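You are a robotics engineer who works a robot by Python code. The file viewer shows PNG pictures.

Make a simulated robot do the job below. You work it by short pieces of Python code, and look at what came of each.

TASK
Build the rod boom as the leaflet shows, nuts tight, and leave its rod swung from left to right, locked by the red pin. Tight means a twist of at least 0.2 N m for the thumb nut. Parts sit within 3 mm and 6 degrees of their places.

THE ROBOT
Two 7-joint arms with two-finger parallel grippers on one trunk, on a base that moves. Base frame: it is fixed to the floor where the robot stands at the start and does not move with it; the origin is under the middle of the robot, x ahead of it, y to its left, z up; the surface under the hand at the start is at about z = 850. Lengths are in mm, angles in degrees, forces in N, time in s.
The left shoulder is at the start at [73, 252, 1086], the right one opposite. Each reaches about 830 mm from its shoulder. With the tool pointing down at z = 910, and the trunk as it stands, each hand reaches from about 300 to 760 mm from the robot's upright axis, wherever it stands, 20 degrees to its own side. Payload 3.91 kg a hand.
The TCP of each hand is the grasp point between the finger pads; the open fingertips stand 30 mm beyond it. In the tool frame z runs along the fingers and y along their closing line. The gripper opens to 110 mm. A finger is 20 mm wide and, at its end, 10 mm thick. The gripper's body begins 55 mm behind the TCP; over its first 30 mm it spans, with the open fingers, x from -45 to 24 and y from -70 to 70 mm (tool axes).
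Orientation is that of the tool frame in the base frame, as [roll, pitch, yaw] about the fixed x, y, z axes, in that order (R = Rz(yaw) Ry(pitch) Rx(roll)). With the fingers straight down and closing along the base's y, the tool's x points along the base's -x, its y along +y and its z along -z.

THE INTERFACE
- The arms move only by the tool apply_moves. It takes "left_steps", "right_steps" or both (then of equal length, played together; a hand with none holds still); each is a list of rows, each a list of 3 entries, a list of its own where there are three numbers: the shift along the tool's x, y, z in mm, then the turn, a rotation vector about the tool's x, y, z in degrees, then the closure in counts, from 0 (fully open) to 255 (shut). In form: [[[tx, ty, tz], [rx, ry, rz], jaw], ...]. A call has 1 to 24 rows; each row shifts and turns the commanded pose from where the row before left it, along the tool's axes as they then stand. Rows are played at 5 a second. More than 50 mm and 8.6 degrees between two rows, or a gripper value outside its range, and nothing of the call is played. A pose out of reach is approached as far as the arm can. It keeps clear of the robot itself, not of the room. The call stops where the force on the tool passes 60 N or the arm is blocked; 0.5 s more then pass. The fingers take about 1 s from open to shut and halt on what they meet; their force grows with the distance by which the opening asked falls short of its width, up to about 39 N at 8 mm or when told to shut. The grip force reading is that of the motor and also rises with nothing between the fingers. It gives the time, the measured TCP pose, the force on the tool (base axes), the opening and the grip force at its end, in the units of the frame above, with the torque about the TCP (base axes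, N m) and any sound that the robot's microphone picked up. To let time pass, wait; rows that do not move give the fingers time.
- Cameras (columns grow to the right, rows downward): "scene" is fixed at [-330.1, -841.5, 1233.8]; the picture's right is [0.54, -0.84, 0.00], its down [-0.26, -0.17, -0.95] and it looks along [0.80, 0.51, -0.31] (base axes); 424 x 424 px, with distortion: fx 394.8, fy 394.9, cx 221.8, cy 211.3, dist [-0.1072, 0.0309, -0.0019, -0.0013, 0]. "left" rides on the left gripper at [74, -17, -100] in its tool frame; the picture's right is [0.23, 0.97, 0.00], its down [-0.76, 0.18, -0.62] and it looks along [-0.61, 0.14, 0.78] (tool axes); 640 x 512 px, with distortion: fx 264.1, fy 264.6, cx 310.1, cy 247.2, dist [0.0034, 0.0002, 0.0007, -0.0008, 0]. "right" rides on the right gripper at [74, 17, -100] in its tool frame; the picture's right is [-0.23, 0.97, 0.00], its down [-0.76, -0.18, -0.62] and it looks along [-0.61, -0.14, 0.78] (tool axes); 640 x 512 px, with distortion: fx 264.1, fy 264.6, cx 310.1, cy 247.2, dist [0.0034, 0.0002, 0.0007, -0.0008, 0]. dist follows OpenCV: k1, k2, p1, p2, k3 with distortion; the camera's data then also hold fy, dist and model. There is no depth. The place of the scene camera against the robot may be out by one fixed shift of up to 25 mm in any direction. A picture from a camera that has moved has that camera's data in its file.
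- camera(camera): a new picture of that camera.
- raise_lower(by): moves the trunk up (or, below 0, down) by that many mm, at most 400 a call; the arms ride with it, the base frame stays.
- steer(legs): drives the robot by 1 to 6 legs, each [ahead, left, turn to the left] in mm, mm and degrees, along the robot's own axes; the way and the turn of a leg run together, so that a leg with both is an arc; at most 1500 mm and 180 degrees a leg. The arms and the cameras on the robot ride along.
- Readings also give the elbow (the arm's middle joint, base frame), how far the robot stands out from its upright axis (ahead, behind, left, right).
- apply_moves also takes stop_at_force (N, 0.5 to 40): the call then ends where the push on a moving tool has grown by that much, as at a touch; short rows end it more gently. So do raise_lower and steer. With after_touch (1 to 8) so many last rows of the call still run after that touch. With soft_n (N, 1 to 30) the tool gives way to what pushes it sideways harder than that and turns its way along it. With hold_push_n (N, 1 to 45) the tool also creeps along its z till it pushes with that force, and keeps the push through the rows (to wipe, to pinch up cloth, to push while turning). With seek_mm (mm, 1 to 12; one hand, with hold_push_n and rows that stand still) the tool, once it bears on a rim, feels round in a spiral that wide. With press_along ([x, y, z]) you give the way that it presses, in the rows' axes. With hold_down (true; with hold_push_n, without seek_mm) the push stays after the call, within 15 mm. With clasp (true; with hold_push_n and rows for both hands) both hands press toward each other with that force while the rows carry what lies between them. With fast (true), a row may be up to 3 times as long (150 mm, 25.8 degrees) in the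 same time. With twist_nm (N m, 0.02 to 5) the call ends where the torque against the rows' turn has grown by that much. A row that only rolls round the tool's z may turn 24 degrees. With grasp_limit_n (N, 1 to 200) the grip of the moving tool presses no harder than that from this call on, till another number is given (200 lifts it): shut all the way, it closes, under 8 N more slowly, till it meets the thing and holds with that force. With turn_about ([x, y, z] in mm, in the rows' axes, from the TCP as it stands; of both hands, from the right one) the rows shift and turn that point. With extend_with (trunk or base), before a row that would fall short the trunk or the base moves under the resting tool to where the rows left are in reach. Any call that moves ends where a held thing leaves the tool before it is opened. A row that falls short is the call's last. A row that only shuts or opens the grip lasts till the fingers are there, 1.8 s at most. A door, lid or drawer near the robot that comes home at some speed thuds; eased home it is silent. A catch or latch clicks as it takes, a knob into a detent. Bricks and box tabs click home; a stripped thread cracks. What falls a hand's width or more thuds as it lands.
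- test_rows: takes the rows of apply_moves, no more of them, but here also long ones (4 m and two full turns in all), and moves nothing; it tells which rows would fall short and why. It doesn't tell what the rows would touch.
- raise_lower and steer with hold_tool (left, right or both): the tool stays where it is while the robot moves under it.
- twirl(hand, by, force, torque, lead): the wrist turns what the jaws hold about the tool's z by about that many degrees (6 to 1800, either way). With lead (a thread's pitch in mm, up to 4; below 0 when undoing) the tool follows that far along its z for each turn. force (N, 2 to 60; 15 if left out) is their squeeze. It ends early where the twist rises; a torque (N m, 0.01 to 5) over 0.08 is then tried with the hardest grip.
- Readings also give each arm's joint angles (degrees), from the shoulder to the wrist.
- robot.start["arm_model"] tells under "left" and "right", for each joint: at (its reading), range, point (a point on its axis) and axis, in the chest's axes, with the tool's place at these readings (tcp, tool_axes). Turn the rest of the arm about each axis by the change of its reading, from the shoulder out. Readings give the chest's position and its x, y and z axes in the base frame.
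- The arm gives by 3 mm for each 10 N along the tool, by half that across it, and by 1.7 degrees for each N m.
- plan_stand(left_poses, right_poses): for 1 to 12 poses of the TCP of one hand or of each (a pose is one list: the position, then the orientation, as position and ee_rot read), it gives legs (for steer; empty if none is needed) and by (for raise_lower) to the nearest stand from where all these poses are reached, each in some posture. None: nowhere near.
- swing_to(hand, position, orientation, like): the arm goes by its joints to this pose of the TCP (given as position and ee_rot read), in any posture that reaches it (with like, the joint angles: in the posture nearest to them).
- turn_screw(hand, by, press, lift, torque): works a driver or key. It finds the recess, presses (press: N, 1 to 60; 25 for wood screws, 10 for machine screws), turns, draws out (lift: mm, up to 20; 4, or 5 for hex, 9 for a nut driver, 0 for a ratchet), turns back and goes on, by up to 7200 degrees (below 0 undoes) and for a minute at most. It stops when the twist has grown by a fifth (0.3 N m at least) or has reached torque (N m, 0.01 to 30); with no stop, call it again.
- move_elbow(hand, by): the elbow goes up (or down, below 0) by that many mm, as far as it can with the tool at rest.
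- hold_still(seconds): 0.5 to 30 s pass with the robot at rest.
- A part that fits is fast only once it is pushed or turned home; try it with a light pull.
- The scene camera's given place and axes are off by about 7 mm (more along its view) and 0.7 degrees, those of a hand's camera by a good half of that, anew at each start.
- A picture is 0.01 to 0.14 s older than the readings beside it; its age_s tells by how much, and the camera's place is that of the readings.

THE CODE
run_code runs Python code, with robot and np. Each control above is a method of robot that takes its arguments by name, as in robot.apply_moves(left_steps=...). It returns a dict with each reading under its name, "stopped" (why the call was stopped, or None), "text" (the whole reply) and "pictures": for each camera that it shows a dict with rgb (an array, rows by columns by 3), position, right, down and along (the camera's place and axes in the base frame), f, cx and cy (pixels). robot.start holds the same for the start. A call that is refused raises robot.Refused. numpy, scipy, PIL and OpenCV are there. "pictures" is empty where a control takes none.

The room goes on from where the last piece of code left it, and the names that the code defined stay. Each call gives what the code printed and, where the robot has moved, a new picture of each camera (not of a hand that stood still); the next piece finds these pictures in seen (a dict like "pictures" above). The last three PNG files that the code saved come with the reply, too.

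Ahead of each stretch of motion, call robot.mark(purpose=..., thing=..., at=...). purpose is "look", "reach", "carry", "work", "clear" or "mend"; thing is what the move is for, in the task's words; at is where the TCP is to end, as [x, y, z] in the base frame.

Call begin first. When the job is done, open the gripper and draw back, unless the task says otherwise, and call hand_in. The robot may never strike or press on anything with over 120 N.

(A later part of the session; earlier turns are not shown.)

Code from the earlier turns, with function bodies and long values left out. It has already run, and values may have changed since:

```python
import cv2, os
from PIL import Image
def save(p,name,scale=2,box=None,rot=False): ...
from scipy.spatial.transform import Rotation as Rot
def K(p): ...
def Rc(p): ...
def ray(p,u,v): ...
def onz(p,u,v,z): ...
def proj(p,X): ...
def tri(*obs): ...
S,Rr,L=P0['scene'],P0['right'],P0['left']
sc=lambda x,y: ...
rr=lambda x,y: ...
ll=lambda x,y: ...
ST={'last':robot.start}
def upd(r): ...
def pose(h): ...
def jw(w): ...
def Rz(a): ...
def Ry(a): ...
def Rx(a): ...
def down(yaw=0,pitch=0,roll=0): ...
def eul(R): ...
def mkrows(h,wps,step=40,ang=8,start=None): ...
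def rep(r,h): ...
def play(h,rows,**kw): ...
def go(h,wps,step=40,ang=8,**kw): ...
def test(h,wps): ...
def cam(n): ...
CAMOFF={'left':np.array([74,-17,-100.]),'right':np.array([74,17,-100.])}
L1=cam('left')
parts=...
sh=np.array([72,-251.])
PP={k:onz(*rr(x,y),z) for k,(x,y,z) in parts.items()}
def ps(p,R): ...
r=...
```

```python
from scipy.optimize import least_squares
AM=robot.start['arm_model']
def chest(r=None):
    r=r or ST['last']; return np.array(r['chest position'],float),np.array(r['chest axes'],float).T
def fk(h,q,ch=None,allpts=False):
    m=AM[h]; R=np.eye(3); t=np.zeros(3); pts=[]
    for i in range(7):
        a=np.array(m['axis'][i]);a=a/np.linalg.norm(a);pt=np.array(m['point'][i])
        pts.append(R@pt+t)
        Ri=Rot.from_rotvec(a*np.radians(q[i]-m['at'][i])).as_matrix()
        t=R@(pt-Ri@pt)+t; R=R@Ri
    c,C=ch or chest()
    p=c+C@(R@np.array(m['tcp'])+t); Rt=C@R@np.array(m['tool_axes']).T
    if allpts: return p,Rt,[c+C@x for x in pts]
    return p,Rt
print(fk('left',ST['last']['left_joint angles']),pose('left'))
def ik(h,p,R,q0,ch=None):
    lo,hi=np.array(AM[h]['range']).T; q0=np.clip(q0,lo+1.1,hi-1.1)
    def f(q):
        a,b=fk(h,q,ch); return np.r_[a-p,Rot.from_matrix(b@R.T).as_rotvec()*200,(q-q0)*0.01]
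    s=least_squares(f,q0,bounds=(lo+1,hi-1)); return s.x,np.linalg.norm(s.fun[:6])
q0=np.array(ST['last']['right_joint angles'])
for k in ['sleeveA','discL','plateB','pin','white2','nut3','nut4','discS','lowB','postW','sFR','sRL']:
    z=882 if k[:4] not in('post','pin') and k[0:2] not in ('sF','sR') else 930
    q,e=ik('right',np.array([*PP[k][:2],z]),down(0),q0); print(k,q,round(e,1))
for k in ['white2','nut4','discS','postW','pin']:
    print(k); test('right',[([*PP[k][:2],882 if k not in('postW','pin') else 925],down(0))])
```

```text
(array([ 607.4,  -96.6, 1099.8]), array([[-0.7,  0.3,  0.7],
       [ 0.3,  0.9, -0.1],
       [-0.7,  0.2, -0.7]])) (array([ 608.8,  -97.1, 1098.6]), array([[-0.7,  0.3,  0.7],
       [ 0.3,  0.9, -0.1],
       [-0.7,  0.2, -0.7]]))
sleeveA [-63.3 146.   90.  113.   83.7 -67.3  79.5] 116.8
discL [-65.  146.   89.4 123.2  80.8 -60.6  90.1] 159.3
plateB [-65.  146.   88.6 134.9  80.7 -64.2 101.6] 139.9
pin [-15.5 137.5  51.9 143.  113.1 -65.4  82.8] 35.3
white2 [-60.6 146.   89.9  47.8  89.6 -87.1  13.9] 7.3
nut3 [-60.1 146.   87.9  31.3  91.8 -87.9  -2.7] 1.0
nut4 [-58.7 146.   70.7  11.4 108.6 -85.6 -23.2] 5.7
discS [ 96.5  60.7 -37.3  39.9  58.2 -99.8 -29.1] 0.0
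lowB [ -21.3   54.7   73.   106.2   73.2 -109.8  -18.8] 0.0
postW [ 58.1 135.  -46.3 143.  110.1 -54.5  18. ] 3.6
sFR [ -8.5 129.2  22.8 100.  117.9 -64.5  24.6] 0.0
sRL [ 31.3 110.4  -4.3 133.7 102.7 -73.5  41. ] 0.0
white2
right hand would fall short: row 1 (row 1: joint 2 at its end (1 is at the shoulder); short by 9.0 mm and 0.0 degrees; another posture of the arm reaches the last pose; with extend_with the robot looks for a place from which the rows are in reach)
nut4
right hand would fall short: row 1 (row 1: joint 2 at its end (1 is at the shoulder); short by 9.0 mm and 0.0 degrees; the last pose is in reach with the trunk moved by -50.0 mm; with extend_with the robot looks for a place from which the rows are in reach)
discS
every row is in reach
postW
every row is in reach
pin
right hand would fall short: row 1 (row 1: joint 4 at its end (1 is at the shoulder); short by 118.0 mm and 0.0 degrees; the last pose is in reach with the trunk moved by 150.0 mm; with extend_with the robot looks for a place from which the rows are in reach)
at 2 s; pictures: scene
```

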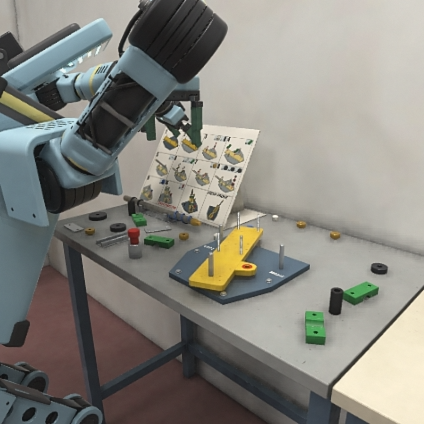

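```python
def PS(lst,yaw): return [ps([*PP[k][:2],z],down(yaw)) for k,z in lst]
Ll=[('sleeveA',905),('discL',882),('plateB',882),('nut1',882),('discM',882),('postL',960),('sFR',960),('sRR',960),('postW',960)]
Rl=[('sleeveB',905),('lowB',882),('discS',882),('nut3',882),('nut4',882),('white2',882),('postR',960),('sFL',960),('sRL',960),('postW',960)]
print(robot.plan_stand(left_poses=PS(Ll,0))['text'])
print(robot.plan_stand(right_poses=PS(Rl,0))['text'])
print(robot.plan_stand(left_poses=PS(Ll,0),right_poses=PS(Rl,0))['text'])
Rl2=[x for x in Rl if x[0] not in('nut3','nut4','white2')]
print(robot.plan_stand(left_poses=PS(Ll,0),right_poses=PS(Rl2,0))['text'])
Rl3=[x for x in Rl if x[0] not in('postW',)]
print(robot.plan_stand(left_poses=PS(Ll,0),right_poses=PS(Rl3,0))['text'])
Rl4=[x for x in Rl2 if x[0] not in('postW',)]
print(robot.plan_stand(left_poses=PS(Ll,0),right_poses=PS(Rl4,0))['text'])
```

```text
legs: [[-75.0, -375.0, 0.0], [0.0, 0.0, -15.0]]
by: 0.0
legs: [[0.0, -150.0, 0.0], [0.0, 0.0, 60.0]]
by: -100.0
legs: None
by: None
legs: [[0.0, -375.0, 0.0], [0.0, 0.0, -15.0]]
by: 100.0
legs: None
by: None
legs: [[0.0, -375.0, 0.0], [0.0, 0.0, -15.0]]
by: 100.0
at 2 s; pictures: scene
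```

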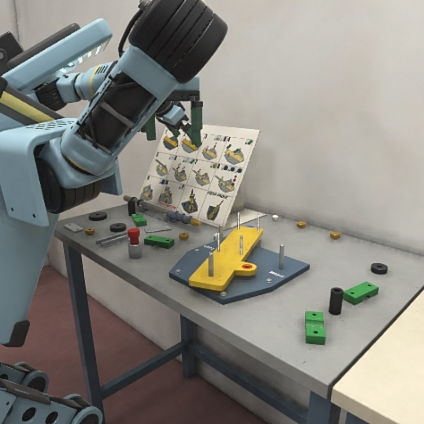

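```python
S1=cam('scene')
im=S1['rgb'].astype(float)/255; im=(im**0.6*255).astype(np.uint8)
save(im,'a.png',3.5,(0,170,424,424))
```

```text
at 2 s; pictures: a.png
```

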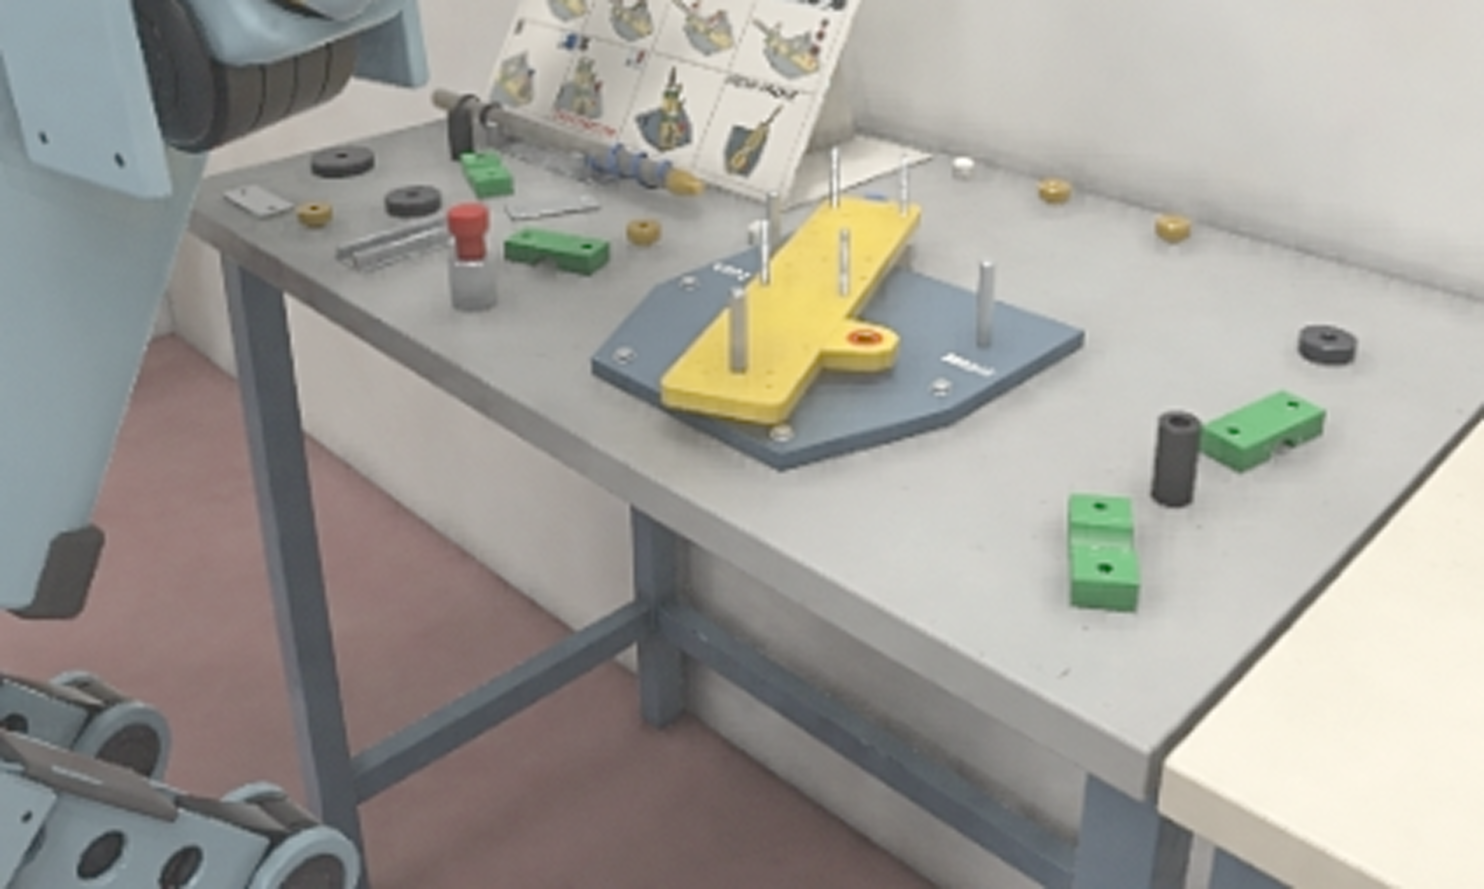

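```python
s2=lambda x,y:(S1,x/3.5,170+y/3.5)
FR=onz(*s2(1152,752),850); FLc=onz(*s2(187,200),850); print('FR',FR,'FL',FLc,'dir',np.degrees(np.arctan2(*(FLc-FR)[[1,0]]))-90)
def ony(p,u,v,y):
    o,d=ray(p,u,v); return o+d*(y-o[1])/d[1]
for a in (60,90,120,150):
    print(a,ony(*s2(100,678),a),ony(*s2(275,787),-a), ony(*s2(360,870),-a))
for y in(-80,-120,-160): print('torso',ony(*s2(205,160),y),ony(*s2(100,535),y),ony(*s2(170,190),y))
print('backleg',onz(*s2(660,728),0))
```

```text
FR [ 102.2 -739.   850. ] FL [285.  116.1 850. ] dir -12.066073110965718
60 [107.7  60.  518.8] [165.9 -60.  429.8] [232.  -60.  285.5]
90 [122.2  90.  495. ] [146.9 -90.  460.7] [210.4 -90.  321.9]
120 [136.8 120.  471.2] [ 127.8 -120.   491.5] [ 188.9 -120.   358.3]
150 [151.4 150.  447.4] [ 108.8 -150.   522.4] [ 167.3 -150.   394.7]
torso [176.2 -80.  951. ] [ 59.7 -80.  729.9] [147.9 -80.  938.8]
torso [ 149.6 -120.   965.8] [  39.2 -120.   756.4] [ 122.8 -120.   954.3]
torso [ 123.  -160.   980.7] [  18.7 -160.   782.9] [  97.7 -160.   969.8]
backleg [773.3  34.4   0. ]
at 2 s; pictures: none, as the robot has not moved
```

```python
print(onz(*rr(1490,103),850),onz(*rr(1448,60),850))
robot.mark(purpose='reach',thing='black sleeve',at=[289,-673,1000])
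r=upd(robot.raise_lower(by=100)); print(r['text'])
Rb=cam('right'); Lb=cam('left')
VIEWS={'right':[],'left':[]}
def addview(h,p=None,r=None):
    r=r or ST['last']; p=p or cam(h)
    v=dict(p); v['tp']=np.array(r[h+'_position'],float); v['tR']=Rot.from_euler('xyz',r[h+'_ee_rot'],degrees=True).as_matrix(); v['hand']=h
    VIEWS[h].append(v); return v
addview('right',Rr,robot.start); addview('left',L,robot.start)
addview('right',Rb); addview('left',Lb)
```

```text
[ 527.4 -961.1  850. ] [ 585.6 -972.2  850. ]
time_s: 3.9
left_position: [610.0, -98.3, 1196.8]
left_ee_rot: [168.3, 40.6, 152.7]
left_ft_force: [0.7, 0.0, -0.3]
left_moment: [0.03, 0.02, 0.01]
left_grip_width: 110.1
left_grasp_force: 0.1
left_joint angles: [133.0, -3.3, -95.8, 67.6, -104.3, 72.4, -127.6]
left_elbow: [353.1, 205.9, 1314.3]
right_position: [310.8, -302.6, 1253.8]
right_ee_rot: [-180.0, -0.2, 179.9]
right_ft_force: [0.6, 0.2, 0.0]
right_moment: [-0.03, -0.01, -0.03]
right_grip_width: 110.0
right_grasp_force: 0.0
right_joint angles: [22.5, 131.7, 28.7, 121.3, 140.4, -89.3, 41.3]
right_elbow: [64.5, -490.0, 1424.9]
trunk travel left (down, up): [-450.0, 64.0]
robot x, y, heading: [-1.5, 0.9, 0.0]
stands out: [657.0, 280.0, 310.0, 572.0]
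chest position: [28.9, -0.8, 1199.1]
chest axes: [[0.9354, 0.0001, -0.3535], [0.0, 1.0, 0.0001], [0.3535, -0.0001, 0.9354]]
at 4 s; pictures: scene, right, left
```

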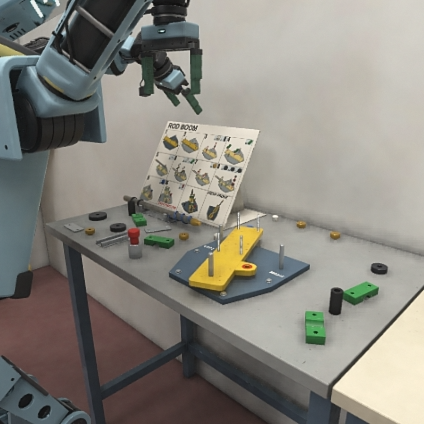

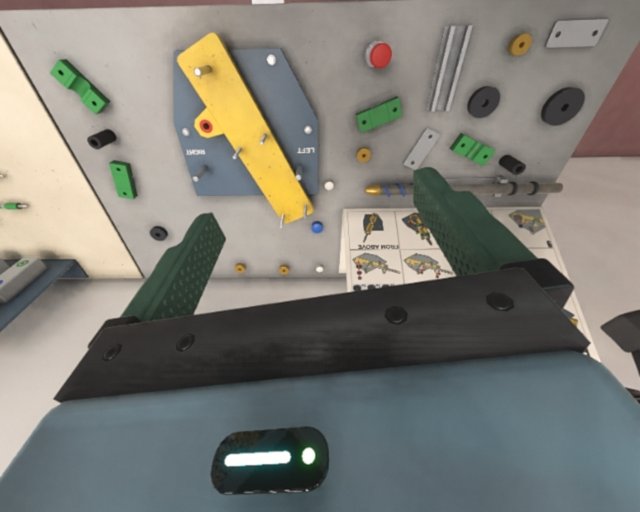

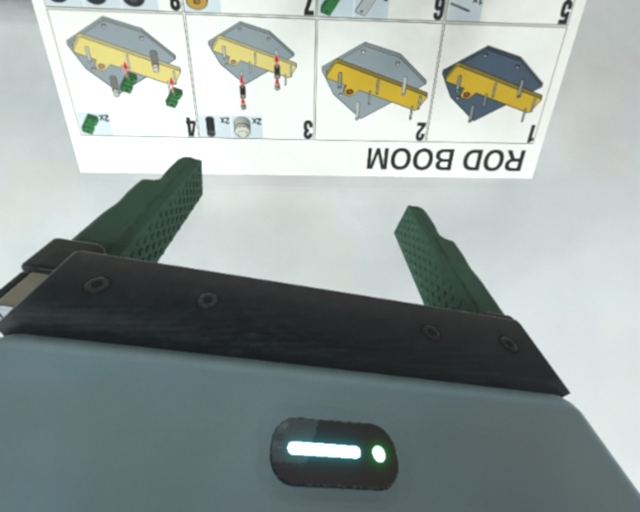

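```python
save(Lb,'a.png',3,(40,10,580,150),rot=True)
save(Rb,'b.png',2.5,(0,0,640,300),rot=True)
for z in (100,300,500): print(onz(Rb,252,3,z),onz(Rb,285,3,z))
print('edge',onz(Rb,30,7,850),onz(Rb,400,3,850))
def chest_at(bx,by,hd,up):
    cx=np.interp(up,[-100,0,100,164],[78,56.5,30.4,10]); cz=1097+up*1.02; pit=30.7-0.1*up
    return np.array([bx,by,0])+Rz(hd)@np.array([cx,0,cz]),Rz(hd)@Ry(pit)
rng=np.random.default_rng(0)
def iks(h,p,R,ch=None,n=12):
    lo,hi=np.array(AM[h]['range']).T; out=[]
    for i in range(n):
        q0=rng.uniform(lo*0.8,hi*0.8); q,e=ik(h,np.array(p,float),R,q0,ch)
        if e<1:
            el=fk(h,q,ch,True)[2][3]; out.append((np.min(np.minimum(q-lo,hi-q)),q,el))
    out.sort(key=lambda x:-x[0]); return out
ch=chest_at(-13,-304,-12,100)
for h,ks in(('left',[('sleeveA',905),('nut1',882),('pin',920),('postL',940),('sFR',950),('postW',940)]),('right',[('sleeveB',905),('lowB',882),('discS',882),('postR',940),('sRL',950),('postW',940)])):
    for k,z in ks:
        o=iks(h,[*PP[k][:2],z],down(-12),ch)
        print(h,k,len(o)); 
        for m,q,el in o[:2]: print('    ',round(m),q,el)
```

```text
[  98.1 -461.7  100. ] [ 124.1 -349.4  100. ]
[ 120.1 -433.6  300. ] [ 142.  -339.2  300. ]
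[ 142.1 -405.5  500. ] [ 159.9 -329.   500. ]
edge [ 114.7 -661.8  850. ] [ 227.8 -154.   850. ]
left sleeveA 9
     24 [-28.1 122.8  14.8 106.  104.  -48.5  29.1] [ 300.9  168.6 1293.1]
     23 [  92.    75.7  -84.9  106.   -98.1   78.8 -149.1] [ 256.6  218.5 1158.9]
left nut1 5
     3 [-50.4  83.6  43.  141.3  66.  -74.5  49.1] [ 148.1  259.8 1165.9]
     3 [  93.    94.4 -102.3  141.3   66.6  -70.7   50.8] [ 158.5  258.7 1184.7]
left pin 0
left postL 6
     38 [ 113.4   19.9 -103.7  105.1   89.1  -77.    85. ] [ 421.   -51.  1199.8]
     37 [ 118.8   18.3 -110.1  105.1  -86.9   71.2  -95.1] [ 419.5  -58.8 1227.5]
left sFR 8
     32 [109.8   9.2 -97.9  77.1  91.  -81.9  67.9] [ 418.2 -113.9 1182.6]
     32 [111.    9.  -99.8  77.1  92.5 -80.6  67.9] [ 418.2 -114.8 1188.8]
left postW 5
     19 [ 109.8   -3.8 -100.3  111.5  -94.6   80.8  -64.2] [ 399.4 -186.9 1181.6]
     1 [  77.7   -4.5  -77.5  111.6   62.4 -114.   106.3] [ 349.6 -179.7 1017.8]
right sleeveB 8
     17 [  89.    67.3  -84.3  127.  -105.3   83.6 -119.9] [  63.9 -880.1 1137.1]
     17 [ 124.2   63.3 -125.2  127.   -99.4   68.  -116.4] [  89.9 -876.3 1214.9]
right lowB 9
     4 [-29.1 141.9   6.4 139.8  65.6 -31.9  91.3] [ 156.6 -804.9 1339.4]
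     4 [-35.6 123.3  20.3 139.8  69.1 -50.8  79.4] [  97.  -863.5 1274.6]
right discS 10
     38 [101.6  38.3 -96.   73.3  86.4 -76.8  35.9] [ 214.3 -796.7 1144.3]
     28 [ 102.5   38.2  -97.6   73.3  -92.7   76.  -144.1] [ 215.2 -796.5 1147.8]
right postR 4
     30 [ 110.3   36.5 -100.5  113.7  -94.7   80.3 -102.3] [ 225.3 -790.3 1184.4]
     1 [  72.3   29.2  -54.7  113.7   63.  -114.    68.2] [ 195.7 -750.  1017.5]
right sRL 8
     31 [110.8  16.2 -99.3 113.4 -93.6  81.5 -82.5] [ 289.9 -691.9 1187.6]
     31 [109.3  16.4 -97.8 113.4  85.4 -83.1  97.3] [ 289.2 -693.  1179.5]
right postW 6
     6 [ 112.2   26.7 -105.2  137.9   80.   -79.3  112. ] [ 260.7 -746.  1192.2]
     6 [ 115.    25.9 -107.7  138.   -99.3   76.6  -67.5] [ 262.5 -742.6 1206. ]
at 4 s; pictures: a.png, b.png
```

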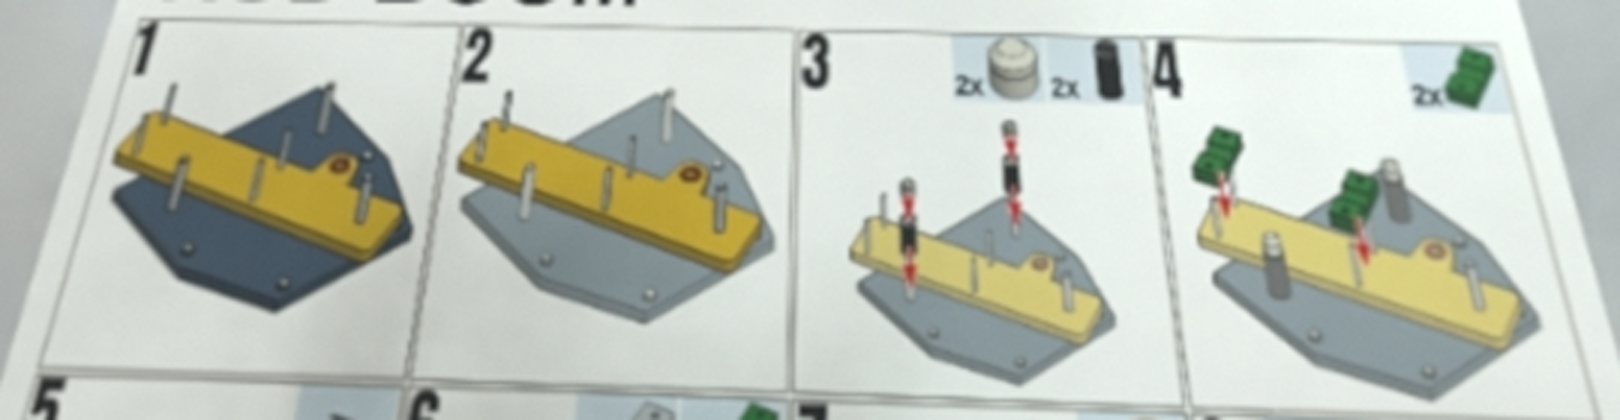

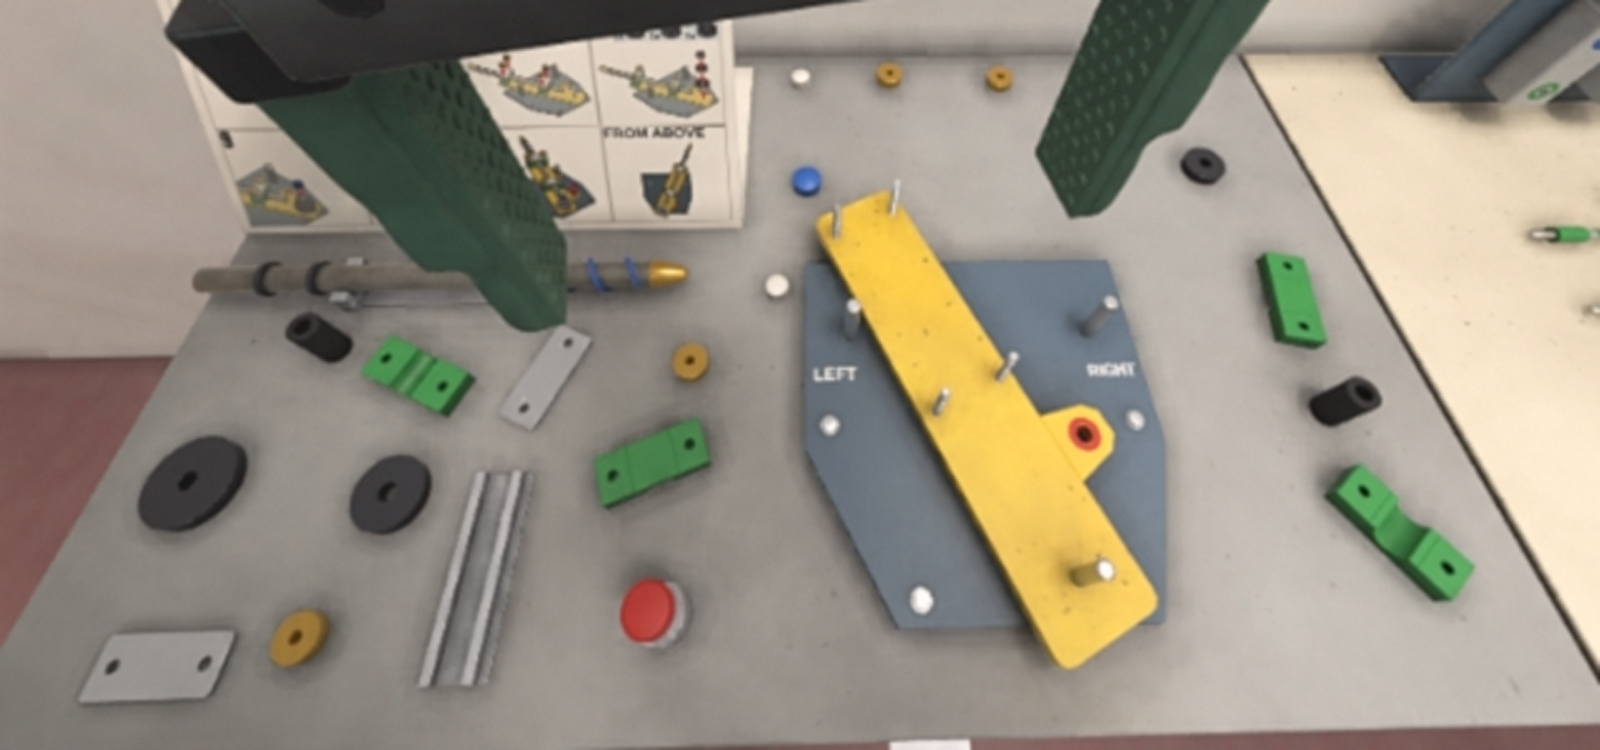

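```python
save(Rb,'a.png',10,(220,0,320,30),rot=True)
print(onz(Rb,252,3,0),onz(Rb,284,3,0))
Sb=cam('scene')
for z in (0,100,200,300,400,600,800):
    X=onz(Rb,268,2,z); print(z,X,proj(Sb,X))
im=Sb['rgb'].astype(float)/255; im=(im**0.6*255).astype(np.uint8)
save(im,'b.png',3.5,(0,170,424,424))
```

```text
[  87.1 -475.7    0. ] [ 114.3 -358.2    0. ]
0 [  98.1 -416.1    0. ] [171.7 590.3]
100 [ 108.3 -406.4  100. ] [169.4 561.9]
200 [ 118.5 -396.8  200. ] [166.8 532.2]
300 [ 128.7 -387.1  300. ] [164.1 500.8]
400 [ 138.9 -377.5  400. ] [161.1 467.2]
600 [ 159.3 -358.2  600. ] [154.9 392.7]
800 [ 179.7 -338.9  800. ] [148.2 307. ]
at 4 s; pictures: a.png, b.png
```

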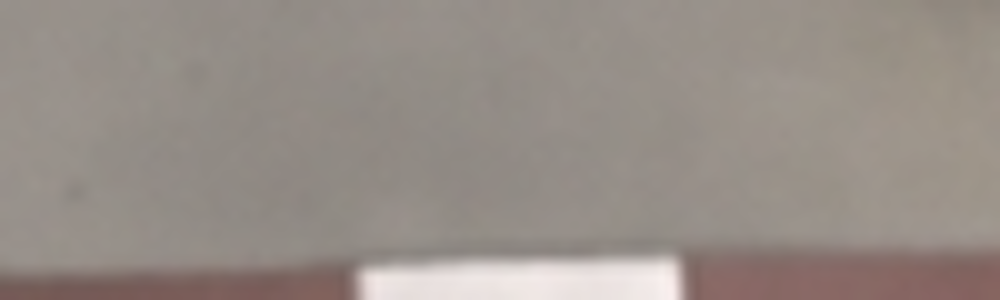

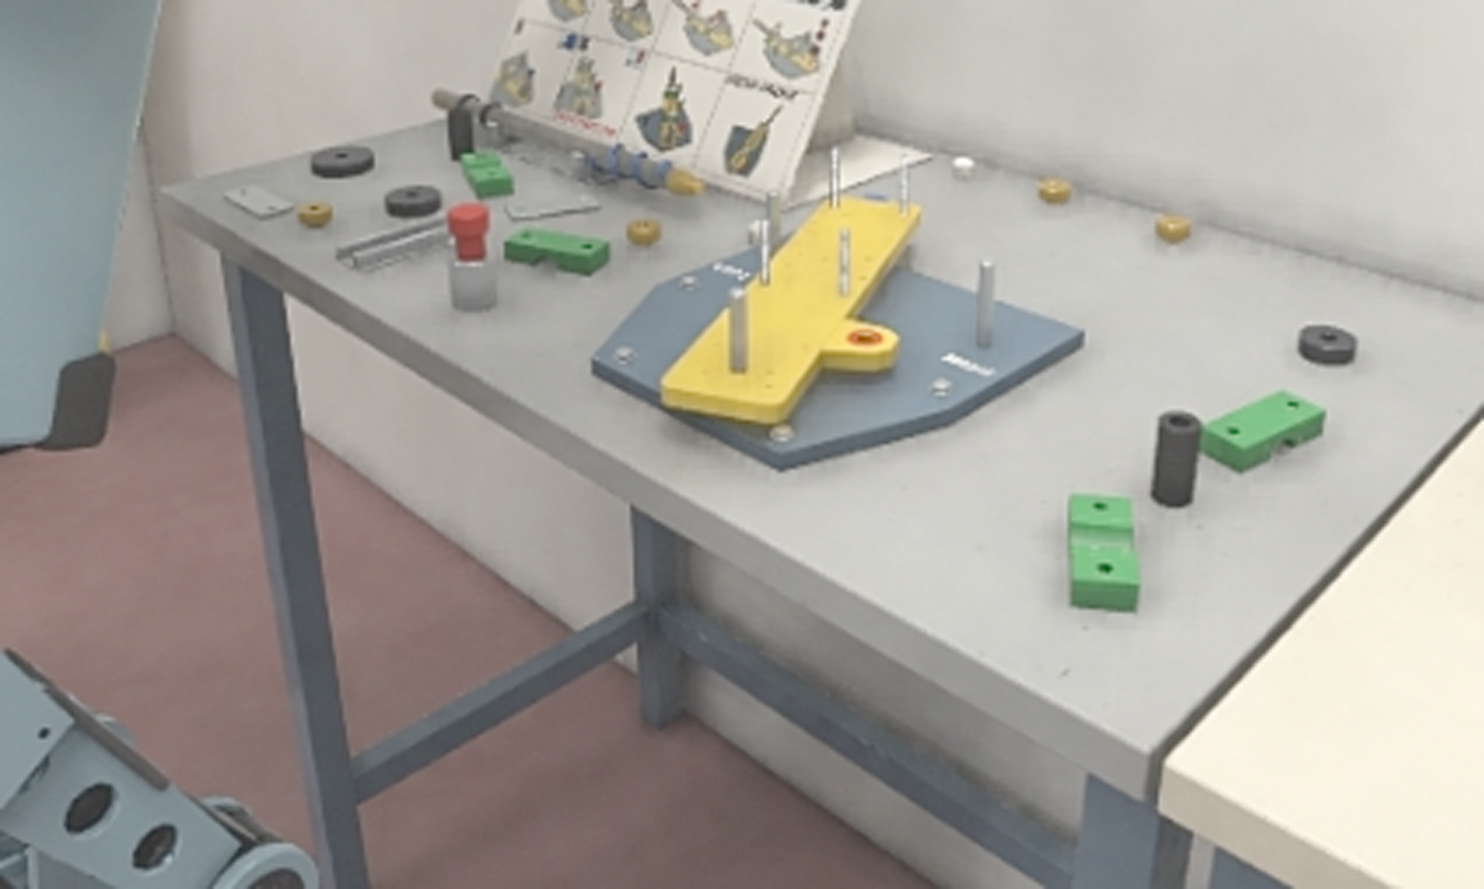

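```python
w=[([240,-400,1235],down(0,-18))]
test('right',w)
robot.mark(purpose='look',thing='floor in the way of the base',at=[240,-400,1235])
r=go('right',w,step=30,ang=6); v=addview('right')
save(v,'a.png',2.5,(0,0,640,300),rot=True)
```

```text
every row is in reach
right t 5.4 pos [237.8, -400.0, 1234.5] rpy* [ 0.4 17.7  0.1] F [0.3, -0.5, 0.7] M [-0.02, -0.01, -0.02] w 110.0 g 0.2 stop None
   > right joints allow a turn about the tool's z of: [160.0, -210.0]
at 5 s; pictures: scene, right, a.png
```

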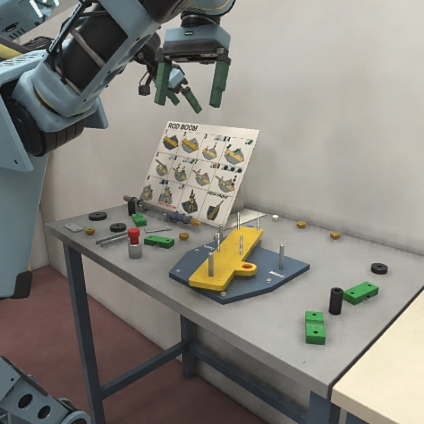

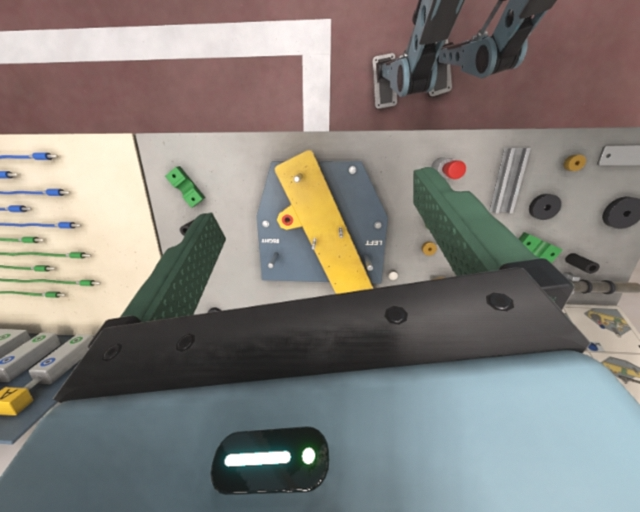

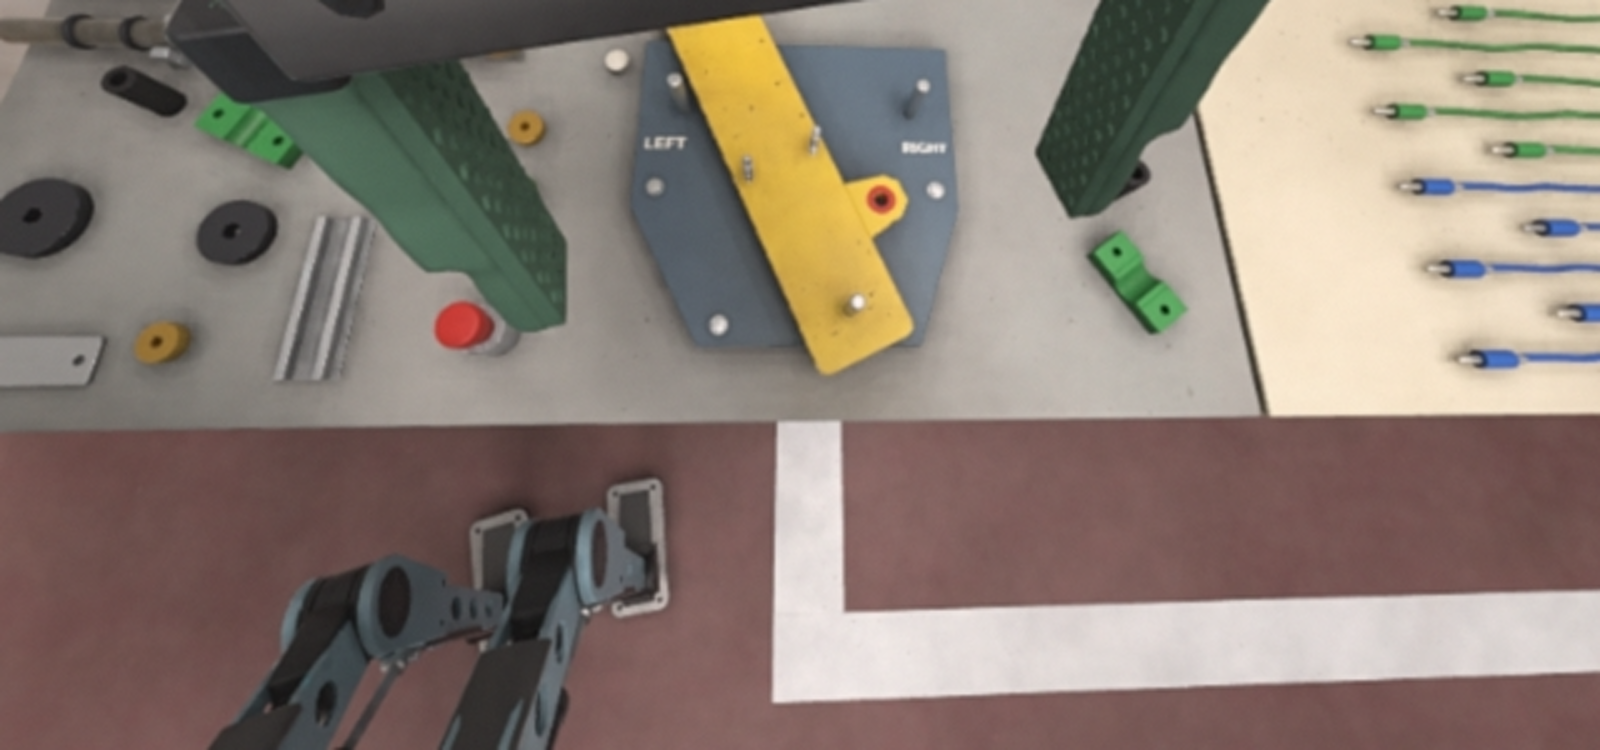

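```python
w=[([440,230,1120],down(0))]
test('left',w)
robot.mark(purpose='reach',thing='black sleeve',at=[470,30,1020])
r=go('left',w,step=40,ang=7)
r=upd(robot.steer(legs=[[23,-324,-12]])); print(r['text'])
vl=addview('left'); vr=addview('right')
save(vl,'a.png',2.5,(0,0,640,300),rot=True)
```

```text
every row is in reach
left t 7.8 pos [440.6, 230.1, 1117.3] rpy* [-0.4  0.1  0.1] F [0.2, -0.4, 0.2] M [0.04, 0.01, -0.02] w 110.1 g 0.1 stop None
   > left joints allow a turn about the tool's z of: [50.0, -300.0]
time_s: 11.3
left_position: [468.6, -192.8, 1116.7]
left_ee_rot: [-179.6, -0.2, 168.3]
left_ft_force: [-0.7, 1.0, -0.3]
left_moment: [0.02, 0.02, 0.01]
left_grip_width: 110.1
left_grasp_force: 0.0
left_joint angles: [130.2, 49.5, -94.3, 111.3, -74.1, 95.2, -117.7]
left_elbow: [359.3, 90.0, 1269.7]
right_position: [139.6, -765.9, 1235.0]
right_ee_rot: [179.8, -17.8, 168.1]
right_ft_force: [0.0, -0.5, -0.5]
right_moment: [0.0, 0.0, -0.01]
right_grip_width: 110.0
right_grasp_force: 0.0
right_joint angles: [38.2, 121.3, 7.4, 121.4, 139.2, -110.2, 32.4]
right_elbow: [-97.0, -853.3, 1371.4]
trunk travel left (down, up): [-450.0, 64.0]
robot x, y, heading: [-13.5, -323.3, -12.0]
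stands out: [491.0, 280.0, 553.0, 614.0]
chest position: [17.3, -330.2, 1200.1]
chest axes: [[0.916, -0.1943, -0.3509], [0.2073, 0.9783, -0.0007], [0.3434, -0.0721, 0.9364]]
at 11 s; pictures: scene, right, left, a.png
```

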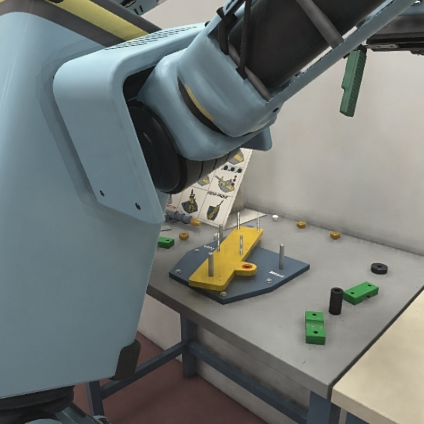

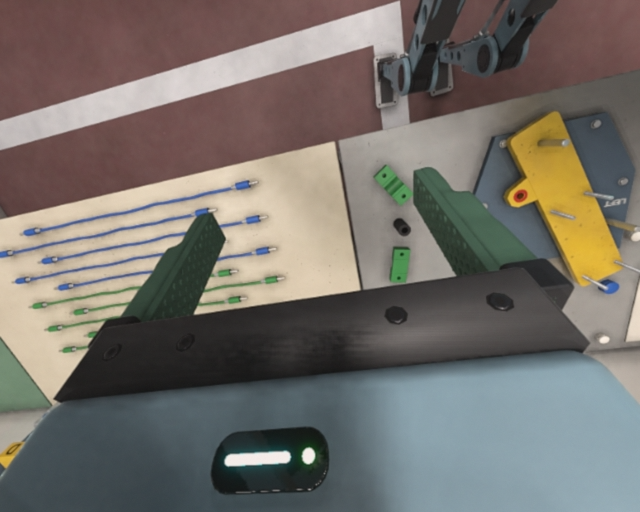

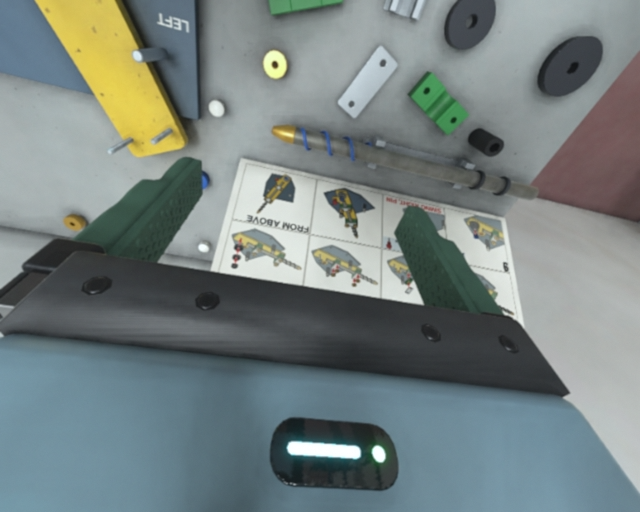

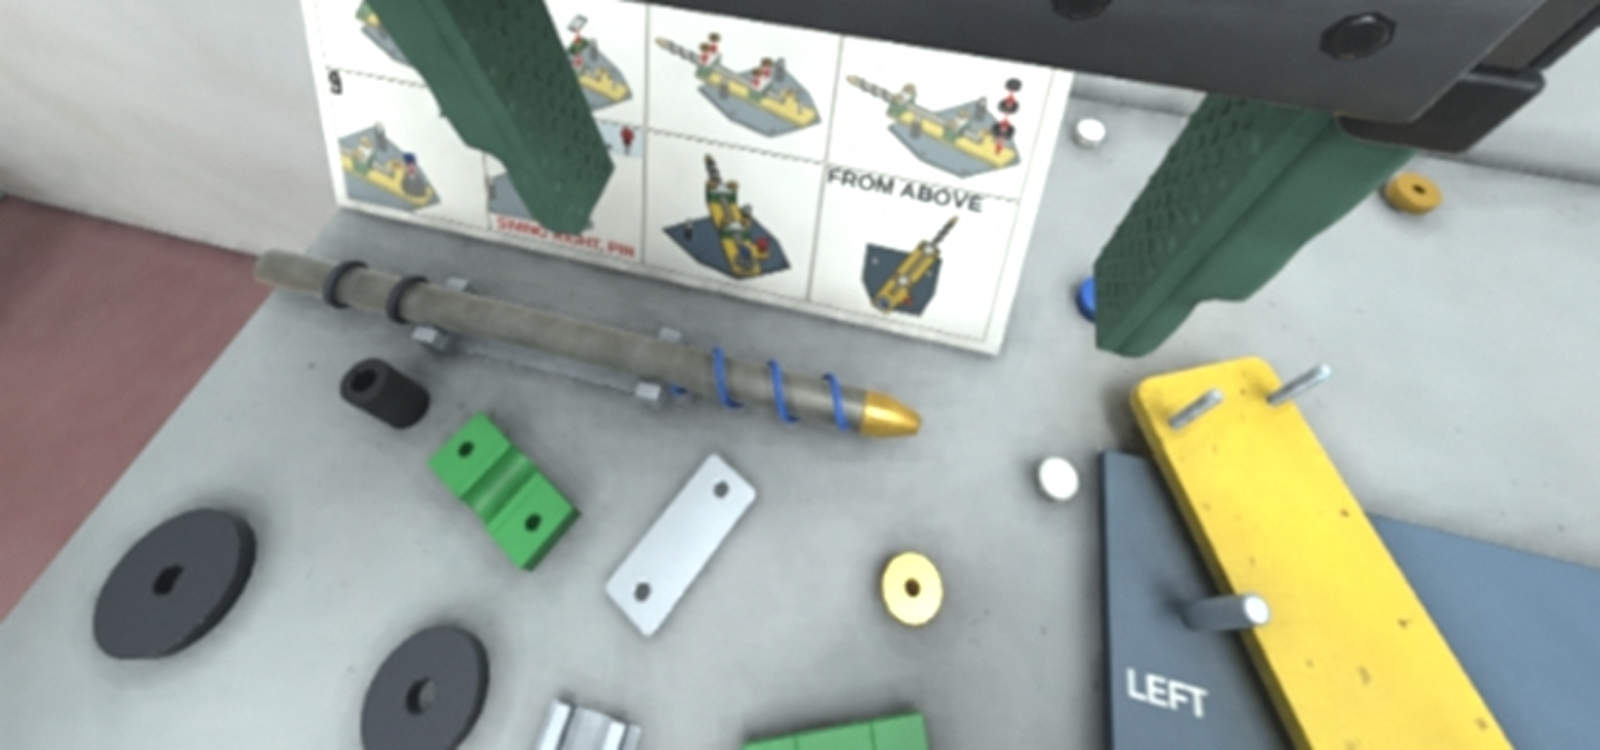

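```python
np.set_printoptions(precision=2,suppress=True,linewidth=160)
for h in VIEWS:
    for v in VIEWS[h]:
        print(h,v['tR'].T@(v['position']-v['tp']),Rot.from_matrix(v['tR'].T@Rc(v)).as_euler('xyz',degrees=True))
a=cam('left');b=cam('left'); print(np.abs(a['rgb'].astype(int)-b['rgb']).mean(),a['position'],b['position'])
a=cam('right');b=cam('right'); print(np.abs(a['rgb'].astype(int)-b['rgb']).mean())
save(vl,'a.png',5,(60,140,240,280))
save(vr,'b.png',5,(380,150,560,290))
```

```text
right [  74.2   16.8 -100.9] [-38.55   0.02 103.09]
right [ 75.08  16.97 -99.34] [-38.55   0.01 103.06]
right [ 74.06  16.86 -99.17] [-38.46  -0.01 103.02]
right [  75.36   15.52 -100.52] [-38.54   0.06 103.09]
left [ 73.1 -18.1 -99.5] [-38.64   0.01  76.67]
left [  74.41  -16.7  -100.19] [-38.58  -0.09  76.93]
left [  73.26  -19.49 -101.81] [-38.67  -0.01  76.94]
3.1008585611979167 [ 393.4 -196.4 1218.9] [ 393.4 -196.4 1218.9]
9.311857096354167
at 11 s; pictures: a.png, b.png
```

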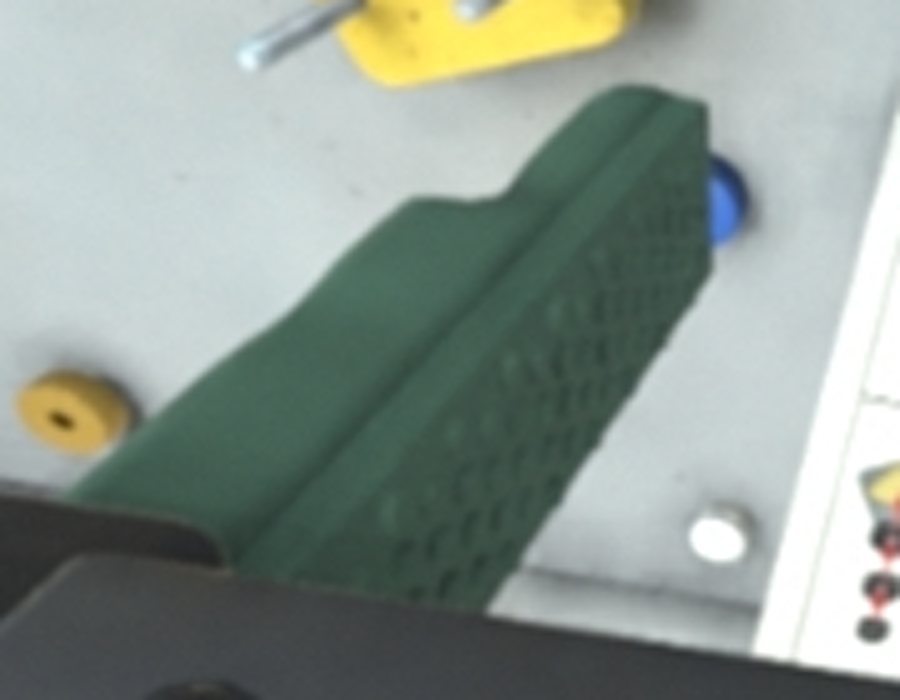

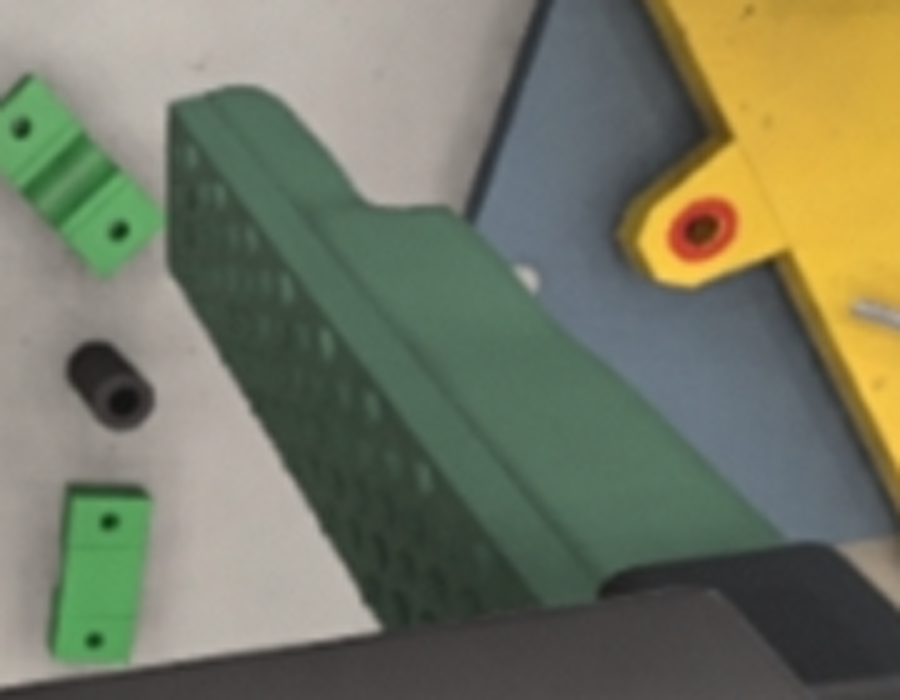

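```python
def cam(n,k=6):
    ps_=[robot.camera(camera=n)['pictures'][n] for i in range(k)]
    p=dict(ps_[-1]); p['rgb']=np.round(np.mean([q['rgb'] for q in ps_],0)).astype(np.uint8); return p
RC0={'right':Rot.from_euler('xyz',[-38.54,0,103.07],degrees=True).as_matrix(),'left':Rot.from_euler('xyz',[-38.58,0,76.93],degrees=True).as_matrix()}
def toolcam(h,off=None,Rm=None):
    v=VIEWS[h][0]; R=RC0[h] if Rm is None else Rm
    return dict(f=v['f'],fy=v['fy'],cx=v['cx'],cy=v['cy'],dist=v['dist'],position=CAMOFF[h] if off is None else off,right=R[:,0],down=R[:,1],along=R[:,2])
def show(p,name,pts=None,scale=4,box=None,rot=False,grid=0,gamma=1,lines=None):
    im=p['rgb'] if isinstance(p,dict) else p
    x0,y0,x1,y1=box or (0,0,im.shape[1],im.shape[0])
    x0,y0=max(int(x0),0),max(int(y0),0);x1,y1=int(x1),int(y1)
    im=im[y0:y1,x0:x1]
    if gamma!=1: im=((im/255.)**gamma*255).astype(np.uint8)
    im=cv2.resize(im,None,fx=scale,fy=scale,interpolation=cv2.INTER_CUBIC).copy()
    T=lambda u,v:(int(round(((u-x0+.5)*scale-.5))),int(round(((v-y0+.5)*scale-.5))))
    if grid:
        for u in range((x0//grid+1)*grid,x1,grid):
            a=T(u,y0); cv2.line(im,(a[0],0),(a[0],8),(255,0,255),1); cv2.putText(im,str(u),(a[0]-12,20),0,0.4,(255,0,255),1)
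        for v_ in range((y0//grid+1)*grid,y1,grid):
            a=T(x0,v_); cv2.line(im,(0,a[1]),(8,a[1]),(255,0,255),1); cv2.putText(im,str(v_),(10,a[1]+4),0,0.4,(255,0,255),1)
    if pts is not None:
        for q in np.atleast_2d(pts):
            if np.all(np.abs(q)<3000): cv2.drawMarker(im,T(*q),(255,0,0),cv2.MARKER_CROSS,9,1)
    for l in (lines or []):
        cv2.polylines(im,[np.array([T(*q) for q in l],np.int32)],False,(255,0,255),1,cv2.LINE_AA)
    if rot: im=np.ascontiguousarray(im[::-1,::-1])
    if name: Image.fromarray(im).save(name)
    return im
vl['rgb']=cam('left')['rgb']; vr['rgb']=cam('right')['rgb']
tips=np.array([[x,y,30] for y in(-55,55) for x in(10,-10)],float)
for h,v,n in(('left',vl,'a.png'),('right',vr,'b.png')):
    uv=proj(toolcam(h),tips); print(h,uv)
    a=show(v,None,uv,8,(165,145,245,265),grid=10); b=show(v,None,uv,8,(375,145,455,265),grid=10)
    Image.fromarray(np.hstack([a,b])).save(n)
```

```text
left [[209.33 170.71]
 [209.54 204.4 ]
 [407.62 212.8 ]
 [393.02 240.11]]
right [[212.41 212.95]
 [227.06 240.29]
 [410.63 171.  ]
 [410.46 204.64]]
at 11 s; pictures: a.png, b.png
```

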